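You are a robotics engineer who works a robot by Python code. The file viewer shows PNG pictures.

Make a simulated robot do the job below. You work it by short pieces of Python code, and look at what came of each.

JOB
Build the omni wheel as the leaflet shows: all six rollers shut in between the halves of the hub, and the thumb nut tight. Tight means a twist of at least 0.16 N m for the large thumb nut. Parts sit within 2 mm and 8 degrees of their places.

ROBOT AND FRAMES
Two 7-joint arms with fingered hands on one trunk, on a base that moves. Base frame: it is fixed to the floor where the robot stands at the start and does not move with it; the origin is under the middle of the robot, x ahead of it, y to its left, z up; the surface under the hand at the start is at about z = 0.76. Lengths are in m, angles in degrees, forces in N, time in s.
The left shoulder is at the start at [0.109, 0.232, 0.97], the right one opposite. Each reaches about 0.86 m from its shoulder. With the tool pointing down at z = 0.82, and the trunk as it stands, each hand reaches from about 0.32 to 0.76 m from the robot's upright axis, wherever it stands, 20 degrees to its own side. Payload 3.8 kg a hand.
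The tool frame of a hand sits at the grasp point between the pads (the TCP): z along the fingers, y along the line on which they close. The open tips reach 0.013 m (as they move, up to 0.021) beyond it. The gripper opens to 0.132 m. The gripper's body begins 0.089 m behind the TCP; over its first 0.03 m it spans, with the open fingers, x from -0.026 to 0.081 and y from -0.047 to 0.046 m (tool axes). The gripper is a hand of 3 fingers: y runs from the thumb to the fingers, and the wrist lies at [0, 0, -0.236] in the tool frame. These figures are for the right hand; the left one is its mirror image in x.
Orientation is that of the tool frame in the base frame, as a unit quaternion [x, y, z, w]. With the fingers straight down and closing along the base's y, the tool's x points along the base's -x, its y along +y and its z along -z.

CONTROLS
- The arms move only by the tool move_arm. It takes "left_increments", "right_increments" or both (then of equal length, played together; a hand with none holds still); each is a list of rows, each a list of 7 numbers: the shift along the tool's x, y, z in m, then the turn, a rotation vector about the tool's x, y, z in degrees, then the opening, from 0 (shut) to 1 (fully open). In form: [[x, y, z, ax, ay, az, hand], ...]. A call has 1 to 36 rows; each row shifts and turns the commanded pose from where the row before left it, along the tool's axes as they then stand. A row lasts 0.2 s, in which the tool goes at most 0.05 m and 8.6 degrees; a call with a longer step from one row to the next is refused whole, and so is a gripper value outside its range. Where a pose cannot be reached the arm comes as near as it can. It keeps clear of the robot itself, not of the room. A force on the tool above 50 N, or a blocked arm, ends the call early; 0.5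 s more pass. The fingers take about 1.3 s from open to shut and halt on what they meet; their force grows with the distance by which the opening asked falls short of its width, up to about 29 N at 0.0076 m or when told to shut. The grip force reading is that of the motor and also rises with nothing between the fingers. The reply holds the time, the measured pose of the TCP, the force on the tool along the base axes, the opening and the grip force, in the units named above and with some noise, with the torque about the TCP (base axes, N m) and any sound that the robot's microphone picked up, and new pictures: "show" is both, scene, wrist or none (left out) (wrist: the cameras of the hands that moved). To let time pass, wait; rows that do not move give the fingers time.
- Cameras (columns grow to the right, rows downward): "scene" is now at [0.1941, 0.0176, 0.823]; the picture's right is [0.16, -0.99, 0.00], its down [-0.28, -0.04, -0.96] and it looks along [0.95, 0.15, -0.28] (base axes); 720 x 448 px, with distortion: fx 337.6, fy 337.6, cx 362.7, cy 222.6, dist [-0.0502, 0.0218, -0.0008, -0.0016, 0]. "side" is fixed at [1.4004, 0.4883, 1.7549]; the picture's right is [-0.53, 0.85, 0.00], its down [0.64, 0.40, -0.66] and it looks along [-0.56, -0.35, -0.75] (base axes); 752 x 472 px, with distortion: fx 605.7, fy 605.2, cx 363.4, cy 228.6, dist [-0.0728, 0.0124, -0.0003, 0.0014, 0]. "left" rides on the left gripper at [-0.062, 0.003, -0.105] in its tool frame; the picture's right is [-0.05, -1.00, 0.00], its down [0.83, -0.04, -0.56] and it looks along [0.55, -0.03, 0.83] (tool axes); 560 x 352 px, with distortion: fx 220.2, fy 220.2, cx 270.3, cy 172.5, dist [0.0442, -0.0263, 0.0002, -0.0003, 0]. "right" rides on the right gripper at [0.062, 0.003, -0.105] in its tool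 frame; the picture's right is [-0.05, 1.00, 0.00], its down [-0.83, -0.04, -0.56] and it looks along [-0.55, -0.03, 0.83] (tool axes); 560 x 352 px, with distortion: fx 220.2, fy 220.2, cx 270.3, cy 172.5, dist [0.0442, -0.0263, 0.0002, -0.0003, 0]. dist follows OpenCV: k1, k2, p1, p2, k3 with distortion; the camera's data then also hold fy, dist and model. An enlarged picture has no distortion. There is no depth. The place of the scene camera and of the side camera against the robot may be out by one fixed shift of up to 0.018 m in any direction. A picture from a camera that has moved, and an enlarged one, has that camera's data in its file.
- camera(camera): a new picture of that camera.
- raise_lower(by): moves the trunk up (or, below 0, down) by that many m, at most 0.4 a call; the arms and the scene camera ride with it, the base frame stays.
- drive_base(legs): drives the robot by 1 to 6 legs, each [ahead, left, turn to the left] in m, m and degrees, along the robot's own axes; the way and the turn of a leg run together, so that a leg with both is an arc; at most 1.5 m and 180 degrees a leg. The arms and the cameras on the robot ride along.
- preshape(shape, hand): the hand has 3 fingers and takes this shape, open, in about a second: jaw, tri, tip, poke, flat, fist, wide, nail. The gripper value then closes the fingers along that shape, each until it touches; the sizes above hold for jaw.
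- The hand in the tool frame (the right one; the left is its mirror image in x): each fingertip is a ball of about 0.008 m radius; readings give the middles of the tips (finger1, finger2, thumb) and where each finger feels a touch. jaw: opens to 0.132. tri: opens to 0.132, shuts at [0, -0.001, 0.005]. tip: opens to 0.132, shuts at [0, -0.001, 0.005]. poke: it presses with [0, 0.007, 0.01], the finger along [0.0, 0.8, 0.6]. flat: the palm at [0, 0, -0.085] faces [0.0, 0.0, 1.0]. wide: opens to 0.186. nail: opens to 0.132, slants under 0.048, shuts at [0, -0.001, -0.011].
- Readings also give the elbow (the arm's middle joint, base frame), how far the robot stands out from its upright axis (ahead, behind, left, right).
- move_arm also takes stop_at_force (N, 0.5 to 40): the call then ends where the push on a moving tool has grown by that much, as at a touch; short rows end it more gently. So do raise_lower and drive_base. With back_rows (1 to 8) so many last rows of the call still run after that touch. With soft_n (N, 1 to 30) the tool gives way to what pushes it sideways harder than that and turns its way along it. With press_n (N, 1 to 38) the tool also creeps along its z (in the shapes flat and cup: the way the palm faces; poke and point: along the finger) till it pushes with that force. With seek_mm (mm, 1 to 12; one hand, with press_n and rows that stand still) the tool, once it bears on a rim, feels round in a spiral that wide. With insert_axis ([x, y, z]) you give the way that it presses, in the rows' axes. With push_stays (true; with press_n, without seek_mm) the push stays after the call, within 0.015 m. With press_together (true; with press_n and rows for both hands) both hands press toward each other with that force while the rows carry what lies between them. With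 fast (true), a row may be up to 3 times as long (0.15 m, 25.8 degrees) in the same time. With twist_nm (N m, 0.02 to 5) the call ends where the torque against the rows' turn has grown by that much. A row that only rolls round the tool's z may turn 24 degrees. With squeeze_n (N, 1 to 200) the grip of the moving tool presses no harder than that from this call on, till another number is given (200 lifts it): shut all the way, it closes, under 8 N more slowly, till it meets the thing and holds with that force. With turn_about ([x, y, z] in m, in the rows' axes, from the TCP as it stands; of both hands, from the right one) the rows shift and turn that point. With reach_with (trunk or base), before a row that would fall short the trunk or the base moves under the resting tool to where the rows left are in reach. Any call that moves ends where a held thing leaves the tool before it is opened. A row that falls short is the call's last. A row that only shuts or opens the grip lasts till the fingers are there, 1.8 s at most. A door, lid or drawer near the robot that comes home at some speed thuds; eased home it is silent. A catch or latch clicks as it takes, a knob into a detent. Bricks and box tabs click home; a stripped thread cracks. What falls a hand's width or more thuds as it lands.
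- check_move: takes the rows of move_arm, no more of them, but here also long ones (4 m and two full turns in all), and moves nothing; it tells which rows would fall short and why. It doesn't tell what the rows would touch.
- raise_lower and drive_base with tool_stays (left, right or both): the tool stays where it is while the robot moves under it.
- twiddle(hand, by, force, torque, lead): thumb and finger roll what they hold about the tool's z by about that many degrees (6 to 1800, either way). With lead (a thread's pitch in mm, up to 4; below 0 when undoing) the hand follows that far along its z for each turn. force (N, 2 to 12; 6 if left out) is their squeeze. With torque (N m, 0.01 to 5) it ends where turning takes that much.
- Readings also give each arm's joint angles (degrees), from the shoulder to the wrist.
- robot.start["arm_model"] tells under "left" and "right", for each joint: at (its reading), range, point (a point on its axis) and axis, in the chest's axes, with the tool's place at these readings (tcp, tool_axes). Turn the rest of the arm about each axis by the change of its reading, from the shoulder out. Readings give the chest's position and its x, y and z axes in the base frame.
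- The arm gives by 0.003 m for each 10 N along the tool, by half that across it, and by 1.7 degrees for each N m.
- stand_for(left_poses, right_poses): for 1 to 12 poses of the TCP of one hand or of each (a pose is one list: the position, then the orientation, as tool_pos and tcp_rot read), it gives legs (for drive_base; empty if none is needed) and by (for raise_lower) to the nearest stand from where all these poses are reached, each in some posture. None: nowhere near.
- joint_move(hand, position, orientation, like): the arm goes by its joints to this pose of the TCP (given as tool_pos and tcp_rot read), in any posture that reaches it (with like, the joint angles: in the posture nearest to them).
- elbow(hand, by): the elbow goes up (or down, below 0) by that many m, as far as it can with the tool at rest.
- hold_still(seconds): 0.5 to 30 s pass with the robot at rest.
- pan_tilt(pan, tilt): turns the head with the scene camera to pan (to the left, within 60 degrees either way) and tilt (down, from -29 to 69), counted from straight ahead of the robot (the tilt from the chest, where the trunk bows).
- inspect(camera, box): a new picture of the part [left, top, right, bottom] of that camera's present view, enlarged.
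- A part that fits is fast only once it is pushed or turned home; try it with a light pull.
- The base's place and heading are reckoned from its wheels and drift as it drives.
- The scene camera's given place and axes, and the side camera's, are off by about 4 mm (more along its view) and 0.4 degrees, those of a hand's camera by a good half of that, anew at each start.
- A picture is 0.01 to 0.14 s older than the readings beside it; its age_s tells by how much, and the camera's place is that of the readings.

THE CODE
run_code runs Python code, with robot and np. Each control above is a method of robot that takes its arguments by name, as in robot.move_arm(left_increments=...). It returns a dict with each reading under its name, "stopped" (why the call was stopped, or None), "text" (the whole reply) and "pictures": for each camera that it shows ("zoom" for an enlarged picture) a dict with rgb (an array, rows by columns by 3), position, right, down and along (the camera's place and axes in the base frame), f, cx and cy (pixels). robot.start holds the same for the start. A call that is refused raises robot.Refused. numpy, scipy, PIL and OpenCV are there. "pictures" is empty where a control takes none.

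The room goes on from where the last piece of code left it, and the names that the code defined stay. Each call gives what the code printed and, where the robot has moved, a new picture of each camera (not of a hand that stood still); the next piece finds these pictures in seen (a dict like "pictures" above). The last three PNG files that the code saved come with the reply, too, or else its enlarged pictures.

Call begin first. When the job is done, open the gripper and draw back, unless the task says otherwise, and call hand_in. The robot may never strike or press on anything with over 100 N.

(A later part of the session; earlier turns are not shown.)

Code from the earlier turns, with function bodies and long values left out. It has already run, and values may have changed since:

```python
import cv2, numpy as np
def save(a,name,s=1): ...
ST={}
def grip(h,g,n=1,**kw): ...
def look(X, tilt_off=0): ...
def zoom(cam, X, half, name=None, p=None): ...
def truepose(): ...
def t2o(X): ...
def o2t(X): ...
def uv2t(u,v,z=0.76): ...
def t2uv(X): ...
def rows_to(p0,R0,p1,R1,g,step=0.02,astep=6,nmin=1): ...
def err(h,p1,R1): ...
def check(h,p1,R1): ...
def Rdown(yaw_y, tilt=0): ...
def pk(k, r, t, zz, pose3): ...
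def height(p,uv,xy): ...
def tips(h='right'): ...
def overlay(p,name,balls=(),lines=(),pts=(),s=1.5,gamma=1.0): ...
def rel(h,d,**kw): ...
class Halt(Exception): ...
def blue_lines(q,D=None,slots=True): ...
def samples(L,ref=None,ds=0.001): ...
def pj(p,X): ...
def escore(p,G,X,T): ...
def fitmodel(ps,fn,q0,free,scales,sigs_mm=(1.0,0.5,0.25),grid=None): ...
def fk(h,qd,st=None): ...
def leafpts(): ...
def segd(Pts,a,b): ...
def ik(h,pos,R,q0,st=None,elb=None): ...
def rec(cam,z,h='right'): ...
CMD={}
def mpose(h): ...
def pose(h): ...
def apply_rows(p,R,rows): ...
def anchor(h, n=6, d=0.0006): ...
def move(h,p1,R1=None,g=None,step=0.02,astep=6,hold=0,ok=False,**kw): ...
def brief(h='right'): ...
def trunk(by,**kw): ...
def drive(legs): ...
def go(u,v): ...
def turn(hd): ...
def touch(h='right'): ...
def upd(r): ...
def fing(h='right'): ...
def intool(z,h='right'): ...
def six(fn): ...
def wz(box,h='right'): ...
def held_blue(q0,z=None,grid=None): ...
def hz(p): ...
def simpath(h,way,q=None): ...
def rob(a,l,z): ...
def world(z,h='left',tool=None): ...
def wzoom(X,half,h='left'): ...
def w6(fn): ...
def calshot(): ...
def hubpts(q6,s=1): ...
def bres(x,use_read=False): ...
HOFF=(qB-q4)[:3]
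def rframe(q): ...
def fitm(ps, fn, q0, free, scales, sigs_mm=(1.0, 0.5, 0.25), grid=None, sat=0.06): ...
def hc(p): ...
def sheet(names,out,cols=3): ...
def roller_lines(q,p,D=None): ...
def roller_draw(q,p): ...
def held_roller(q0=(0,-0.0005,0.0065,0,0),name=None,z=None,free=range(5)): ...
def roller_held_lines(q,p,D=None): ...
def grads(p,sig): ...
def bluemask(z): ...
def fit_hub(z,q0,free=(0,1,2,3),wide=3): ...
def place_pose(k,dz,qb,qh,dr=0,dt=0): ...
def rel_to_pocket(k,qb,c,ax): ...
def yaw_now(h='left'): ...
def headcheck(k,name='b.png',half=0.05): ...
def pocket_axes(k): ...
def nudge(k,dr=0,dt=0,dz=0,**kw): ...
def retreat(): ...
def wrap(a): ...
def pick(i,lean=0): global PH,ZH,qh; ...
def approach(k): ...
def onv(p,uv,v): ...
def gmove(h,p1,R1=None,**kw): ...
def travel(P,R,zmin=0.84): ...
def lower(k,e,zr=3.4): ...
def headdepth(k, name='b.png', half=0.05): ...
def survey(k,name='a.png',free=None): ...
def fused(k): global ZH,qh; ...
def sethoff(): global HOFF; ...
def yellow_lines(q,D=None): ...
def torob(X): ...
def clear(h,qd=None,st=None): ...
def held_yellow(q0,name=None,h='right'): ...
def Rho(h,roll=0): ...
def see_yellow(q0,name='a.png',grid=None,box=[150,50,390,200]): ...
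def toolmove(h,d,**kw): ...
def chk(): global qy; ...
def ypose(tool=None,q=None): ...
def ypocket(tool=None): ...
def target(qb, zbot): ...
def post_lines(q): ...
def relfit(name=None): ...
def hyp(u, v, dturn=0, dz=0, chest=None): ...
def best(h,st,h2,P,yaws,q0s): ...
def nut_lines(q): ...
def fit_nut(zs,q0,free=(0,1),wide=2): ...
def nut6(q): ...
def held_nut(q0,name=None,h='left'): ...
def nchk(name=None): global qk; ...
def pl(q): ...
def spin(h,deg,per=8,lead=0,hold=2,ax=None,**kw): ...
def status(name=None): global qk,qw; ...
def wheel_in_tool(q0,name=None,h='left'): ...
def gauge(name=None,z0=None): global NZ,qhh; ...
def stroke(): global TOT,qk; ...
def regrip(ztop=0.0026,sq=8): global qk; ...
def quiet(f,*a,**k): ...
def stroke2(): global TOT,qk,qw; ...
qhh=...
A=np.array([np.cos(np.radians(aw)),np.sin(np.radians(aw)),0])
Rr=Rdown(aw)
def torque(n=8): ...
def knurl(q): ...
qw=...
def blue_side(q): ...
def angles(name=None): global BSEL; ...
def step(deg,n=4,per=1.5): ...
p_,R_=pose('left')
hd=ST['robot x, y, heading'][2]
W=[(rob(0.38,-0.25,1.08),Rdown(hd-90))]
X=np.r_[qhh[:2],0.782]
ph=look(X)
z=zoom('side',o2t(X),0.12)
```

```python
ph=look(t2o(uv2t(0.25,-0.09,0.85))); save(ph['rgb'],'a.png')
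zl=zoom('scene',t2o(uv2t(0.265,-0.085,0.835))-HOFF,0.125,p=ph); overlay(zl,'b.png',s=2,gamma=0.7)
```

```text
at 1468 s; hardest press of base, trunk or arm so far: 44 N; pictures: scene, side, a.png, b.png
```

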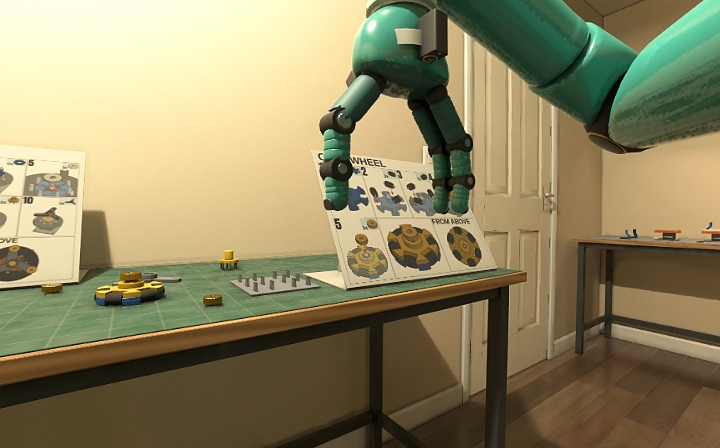

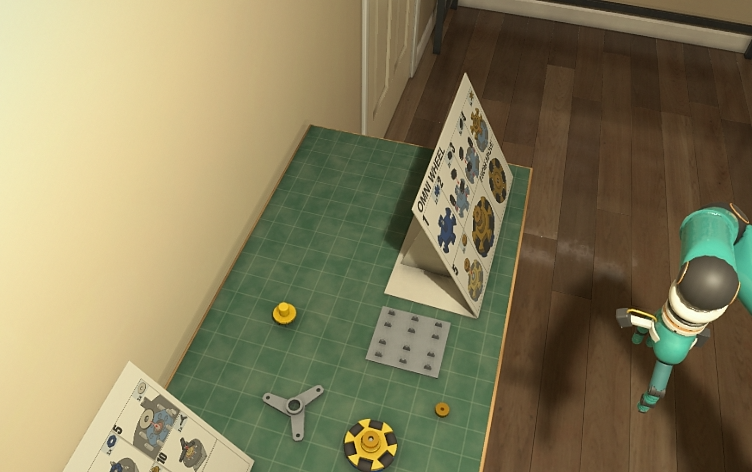

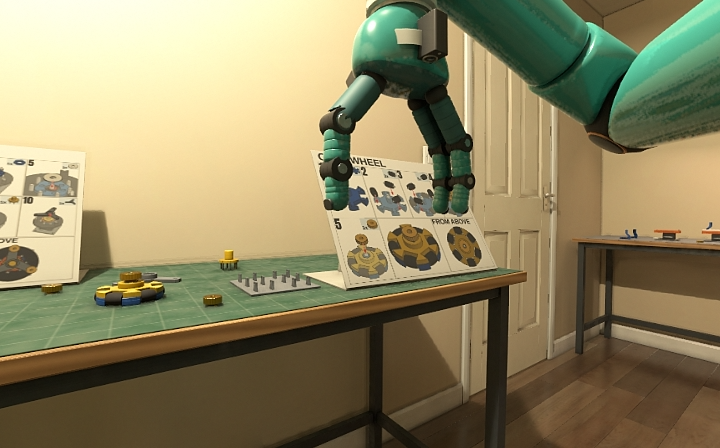

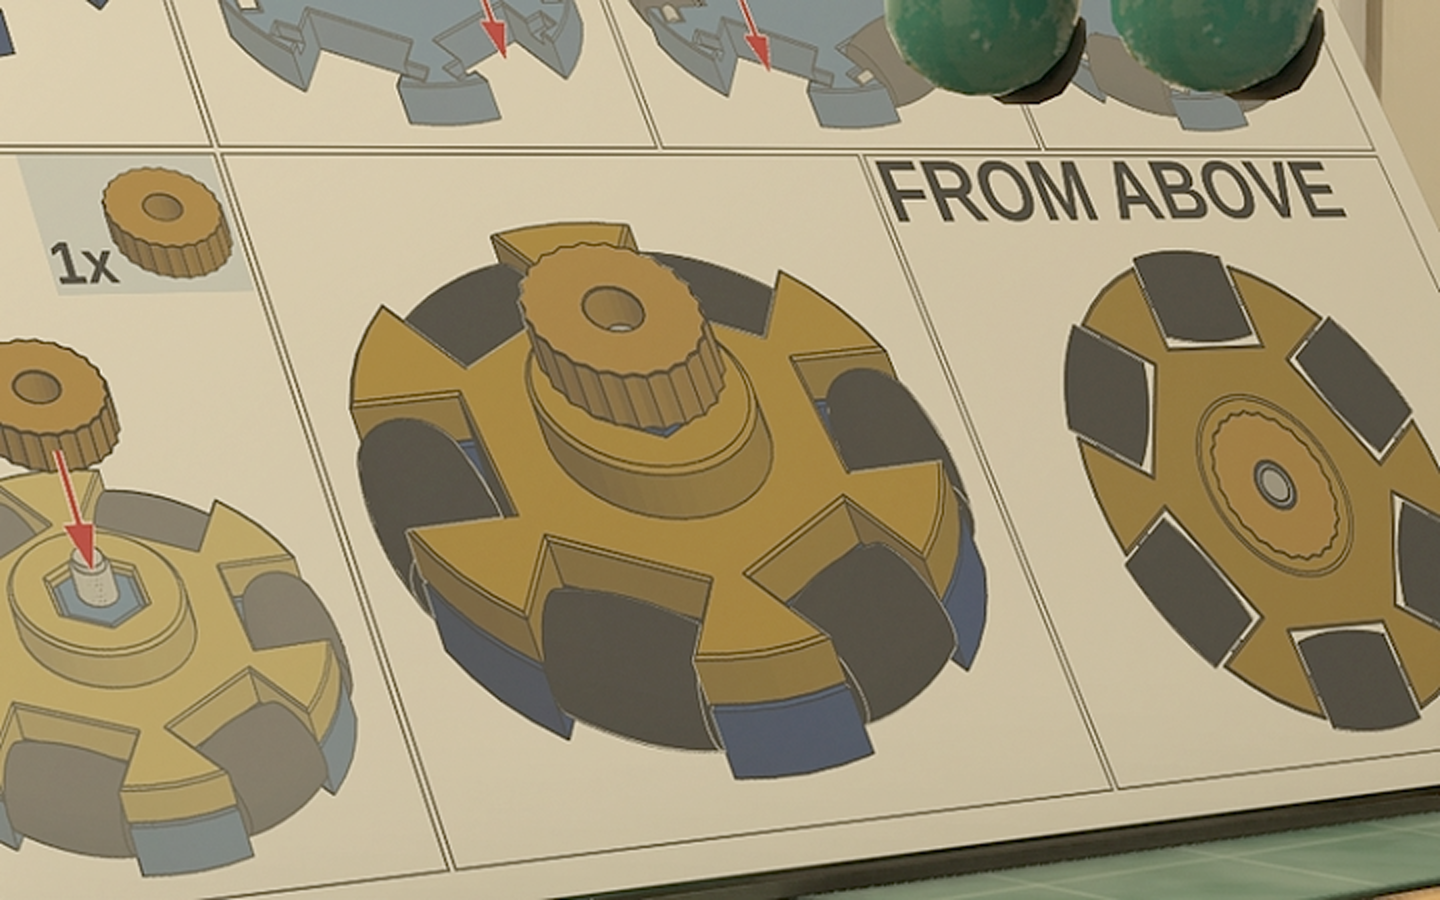

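```python
Hm=cv2.getPerspectiveTransform(np.float32([[219,155],[860,155],[1111,789],[455,869]]),np.float32([[0,0],[1000,0],[1000,1000],[0,1000]]))
rect=lambda p:cv2.perspectiveTransform(np.float32([p]),Hm)[0]
R0,w0,a0_=43.2,11.7,26.05; ro=np.sqrt(R0**2-w0**2)
def P3(k,r,t,z): c,s=np.cos(k*np.pi/3),np.sin(k*np.pi/3); return [r*c-t*s,r*s+t*c,z]
pts=[(P3(0,a0_,-w0,7.2),(548,537)),(P3(0,a0_,w0,7.2),(711,578)),(P3(0,ro,-w0,7.0),(524,614)),(P3(0,ro,w0,7.0),(696,658)),
(P3(1,a0_,-w0,7.2),(746,573)),(P3(1,a0_,w0,7.2),(845,497)),(P3(1,ro,-w0,7.0),(833,639)),(P3(1,ro,w0,7.0),(922,552)),
(P3(2,a0_,-w0,7.2),(848,470)),(P3(2,a0_,w0,7.2),(791,356)),(P3(2,ro,-w0,7.0),(941,461)),(P3(2,ro,w0,7.0),(887,349)),
(P3(3,a0_,-w0,7.2),(766,337)),(P3(3,ro,-w0,7.0),(779,270)),(P3(3,ro,w0,7.0),(629,225)),
(P3(4,a0_,w0,7.2),(466,367)),(P3(4,ro,-w0,7.0),(491,234)),(P3(4,ro,w0,7.0),(382,305)),
(P3(5,a0_,-w0,7.2),(458,391)),(P3(5,a0_,w0,7.2),(518,517)),(P3(5,ro,-w0,7.0),(352,406)),(P3(5,ro,w0,7.0),(409,530)),
(P3(0,ro,w0,-10.3),(735,779)),(P3(1,ro,-w0,-10.3),(874,753)),(P3(0,ro,-w0,-10.3),(570,740)),(P3(1,ro,w0,-10.3),(969,670))]
X3=np.array([p for p,_ in pts]); U=rect([u for _,u in pts])
Am,res,_,_=np.linalg.lstsq(np.c_[X3,np.ones(len(X3))],U,rcond=None)
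e=np.c_[X3,np.ones(len(X3))]@Am-U; print('rms',np.sqrt((e**2).mean()),'px/mm z',Am[2])
for nm,u in (('nut top',(613,308)),):
    d=rect([u])[0]-Am[3]; print(nm,d@Am[2]/(Am[2]@Am[2]))
# the boss top's front edge and the nut disc's lower front edge, for scale
Hi=np.linalg.inv(Hm); im=cv2.imread('b.png')
t=np.linspace(0,2*np.pi,60)
for r_,z_ in ((16.2,15),(17.1,7.2),(14,28.7),(14,19.7),(4.58,28.7)):
    c=np.c_[r_*np.cos(t),r_*np.sin(t),z_+0*t,1+0*t]@Am
    uv=cv2.perspectiveTransform(np.float32([c]),Hi)[0]
    cv2.polylines(im,[np.int32(uv*16)],True,(0,0,255),1,cv2.LINE_AA,4)
cv2.imwrite('c.png',cv2.resize(im[200:560,440:860],None,fx=2.5,fy=2.5,interpolation=cv2.INTER_CUBIC))
```

```text
rms 2.380672783850131 px/mm z [ 0.0501 -9.8878]
nut top 26.45403230092424
at 1468 s; hardest press of base, trunk or arm so far: 44 N; pictures: c.png
```

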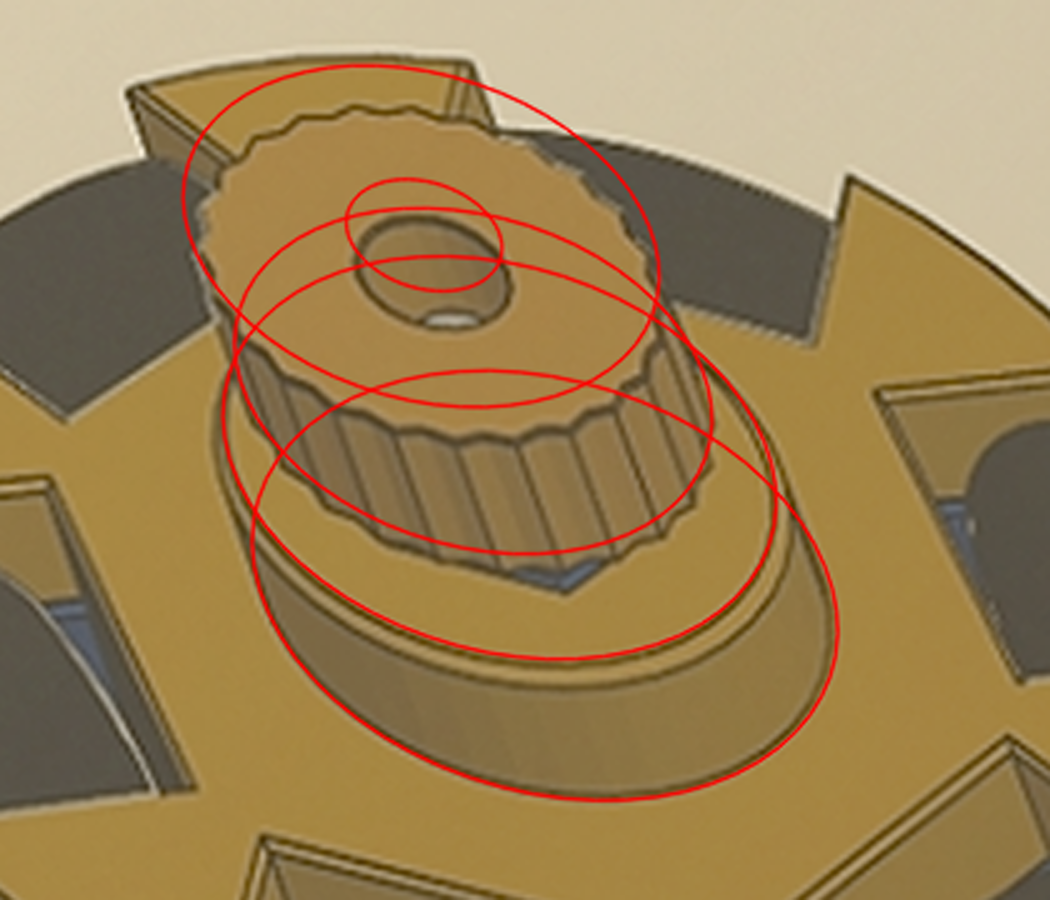

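Request:
hand_in()

```text
Handed in.
```

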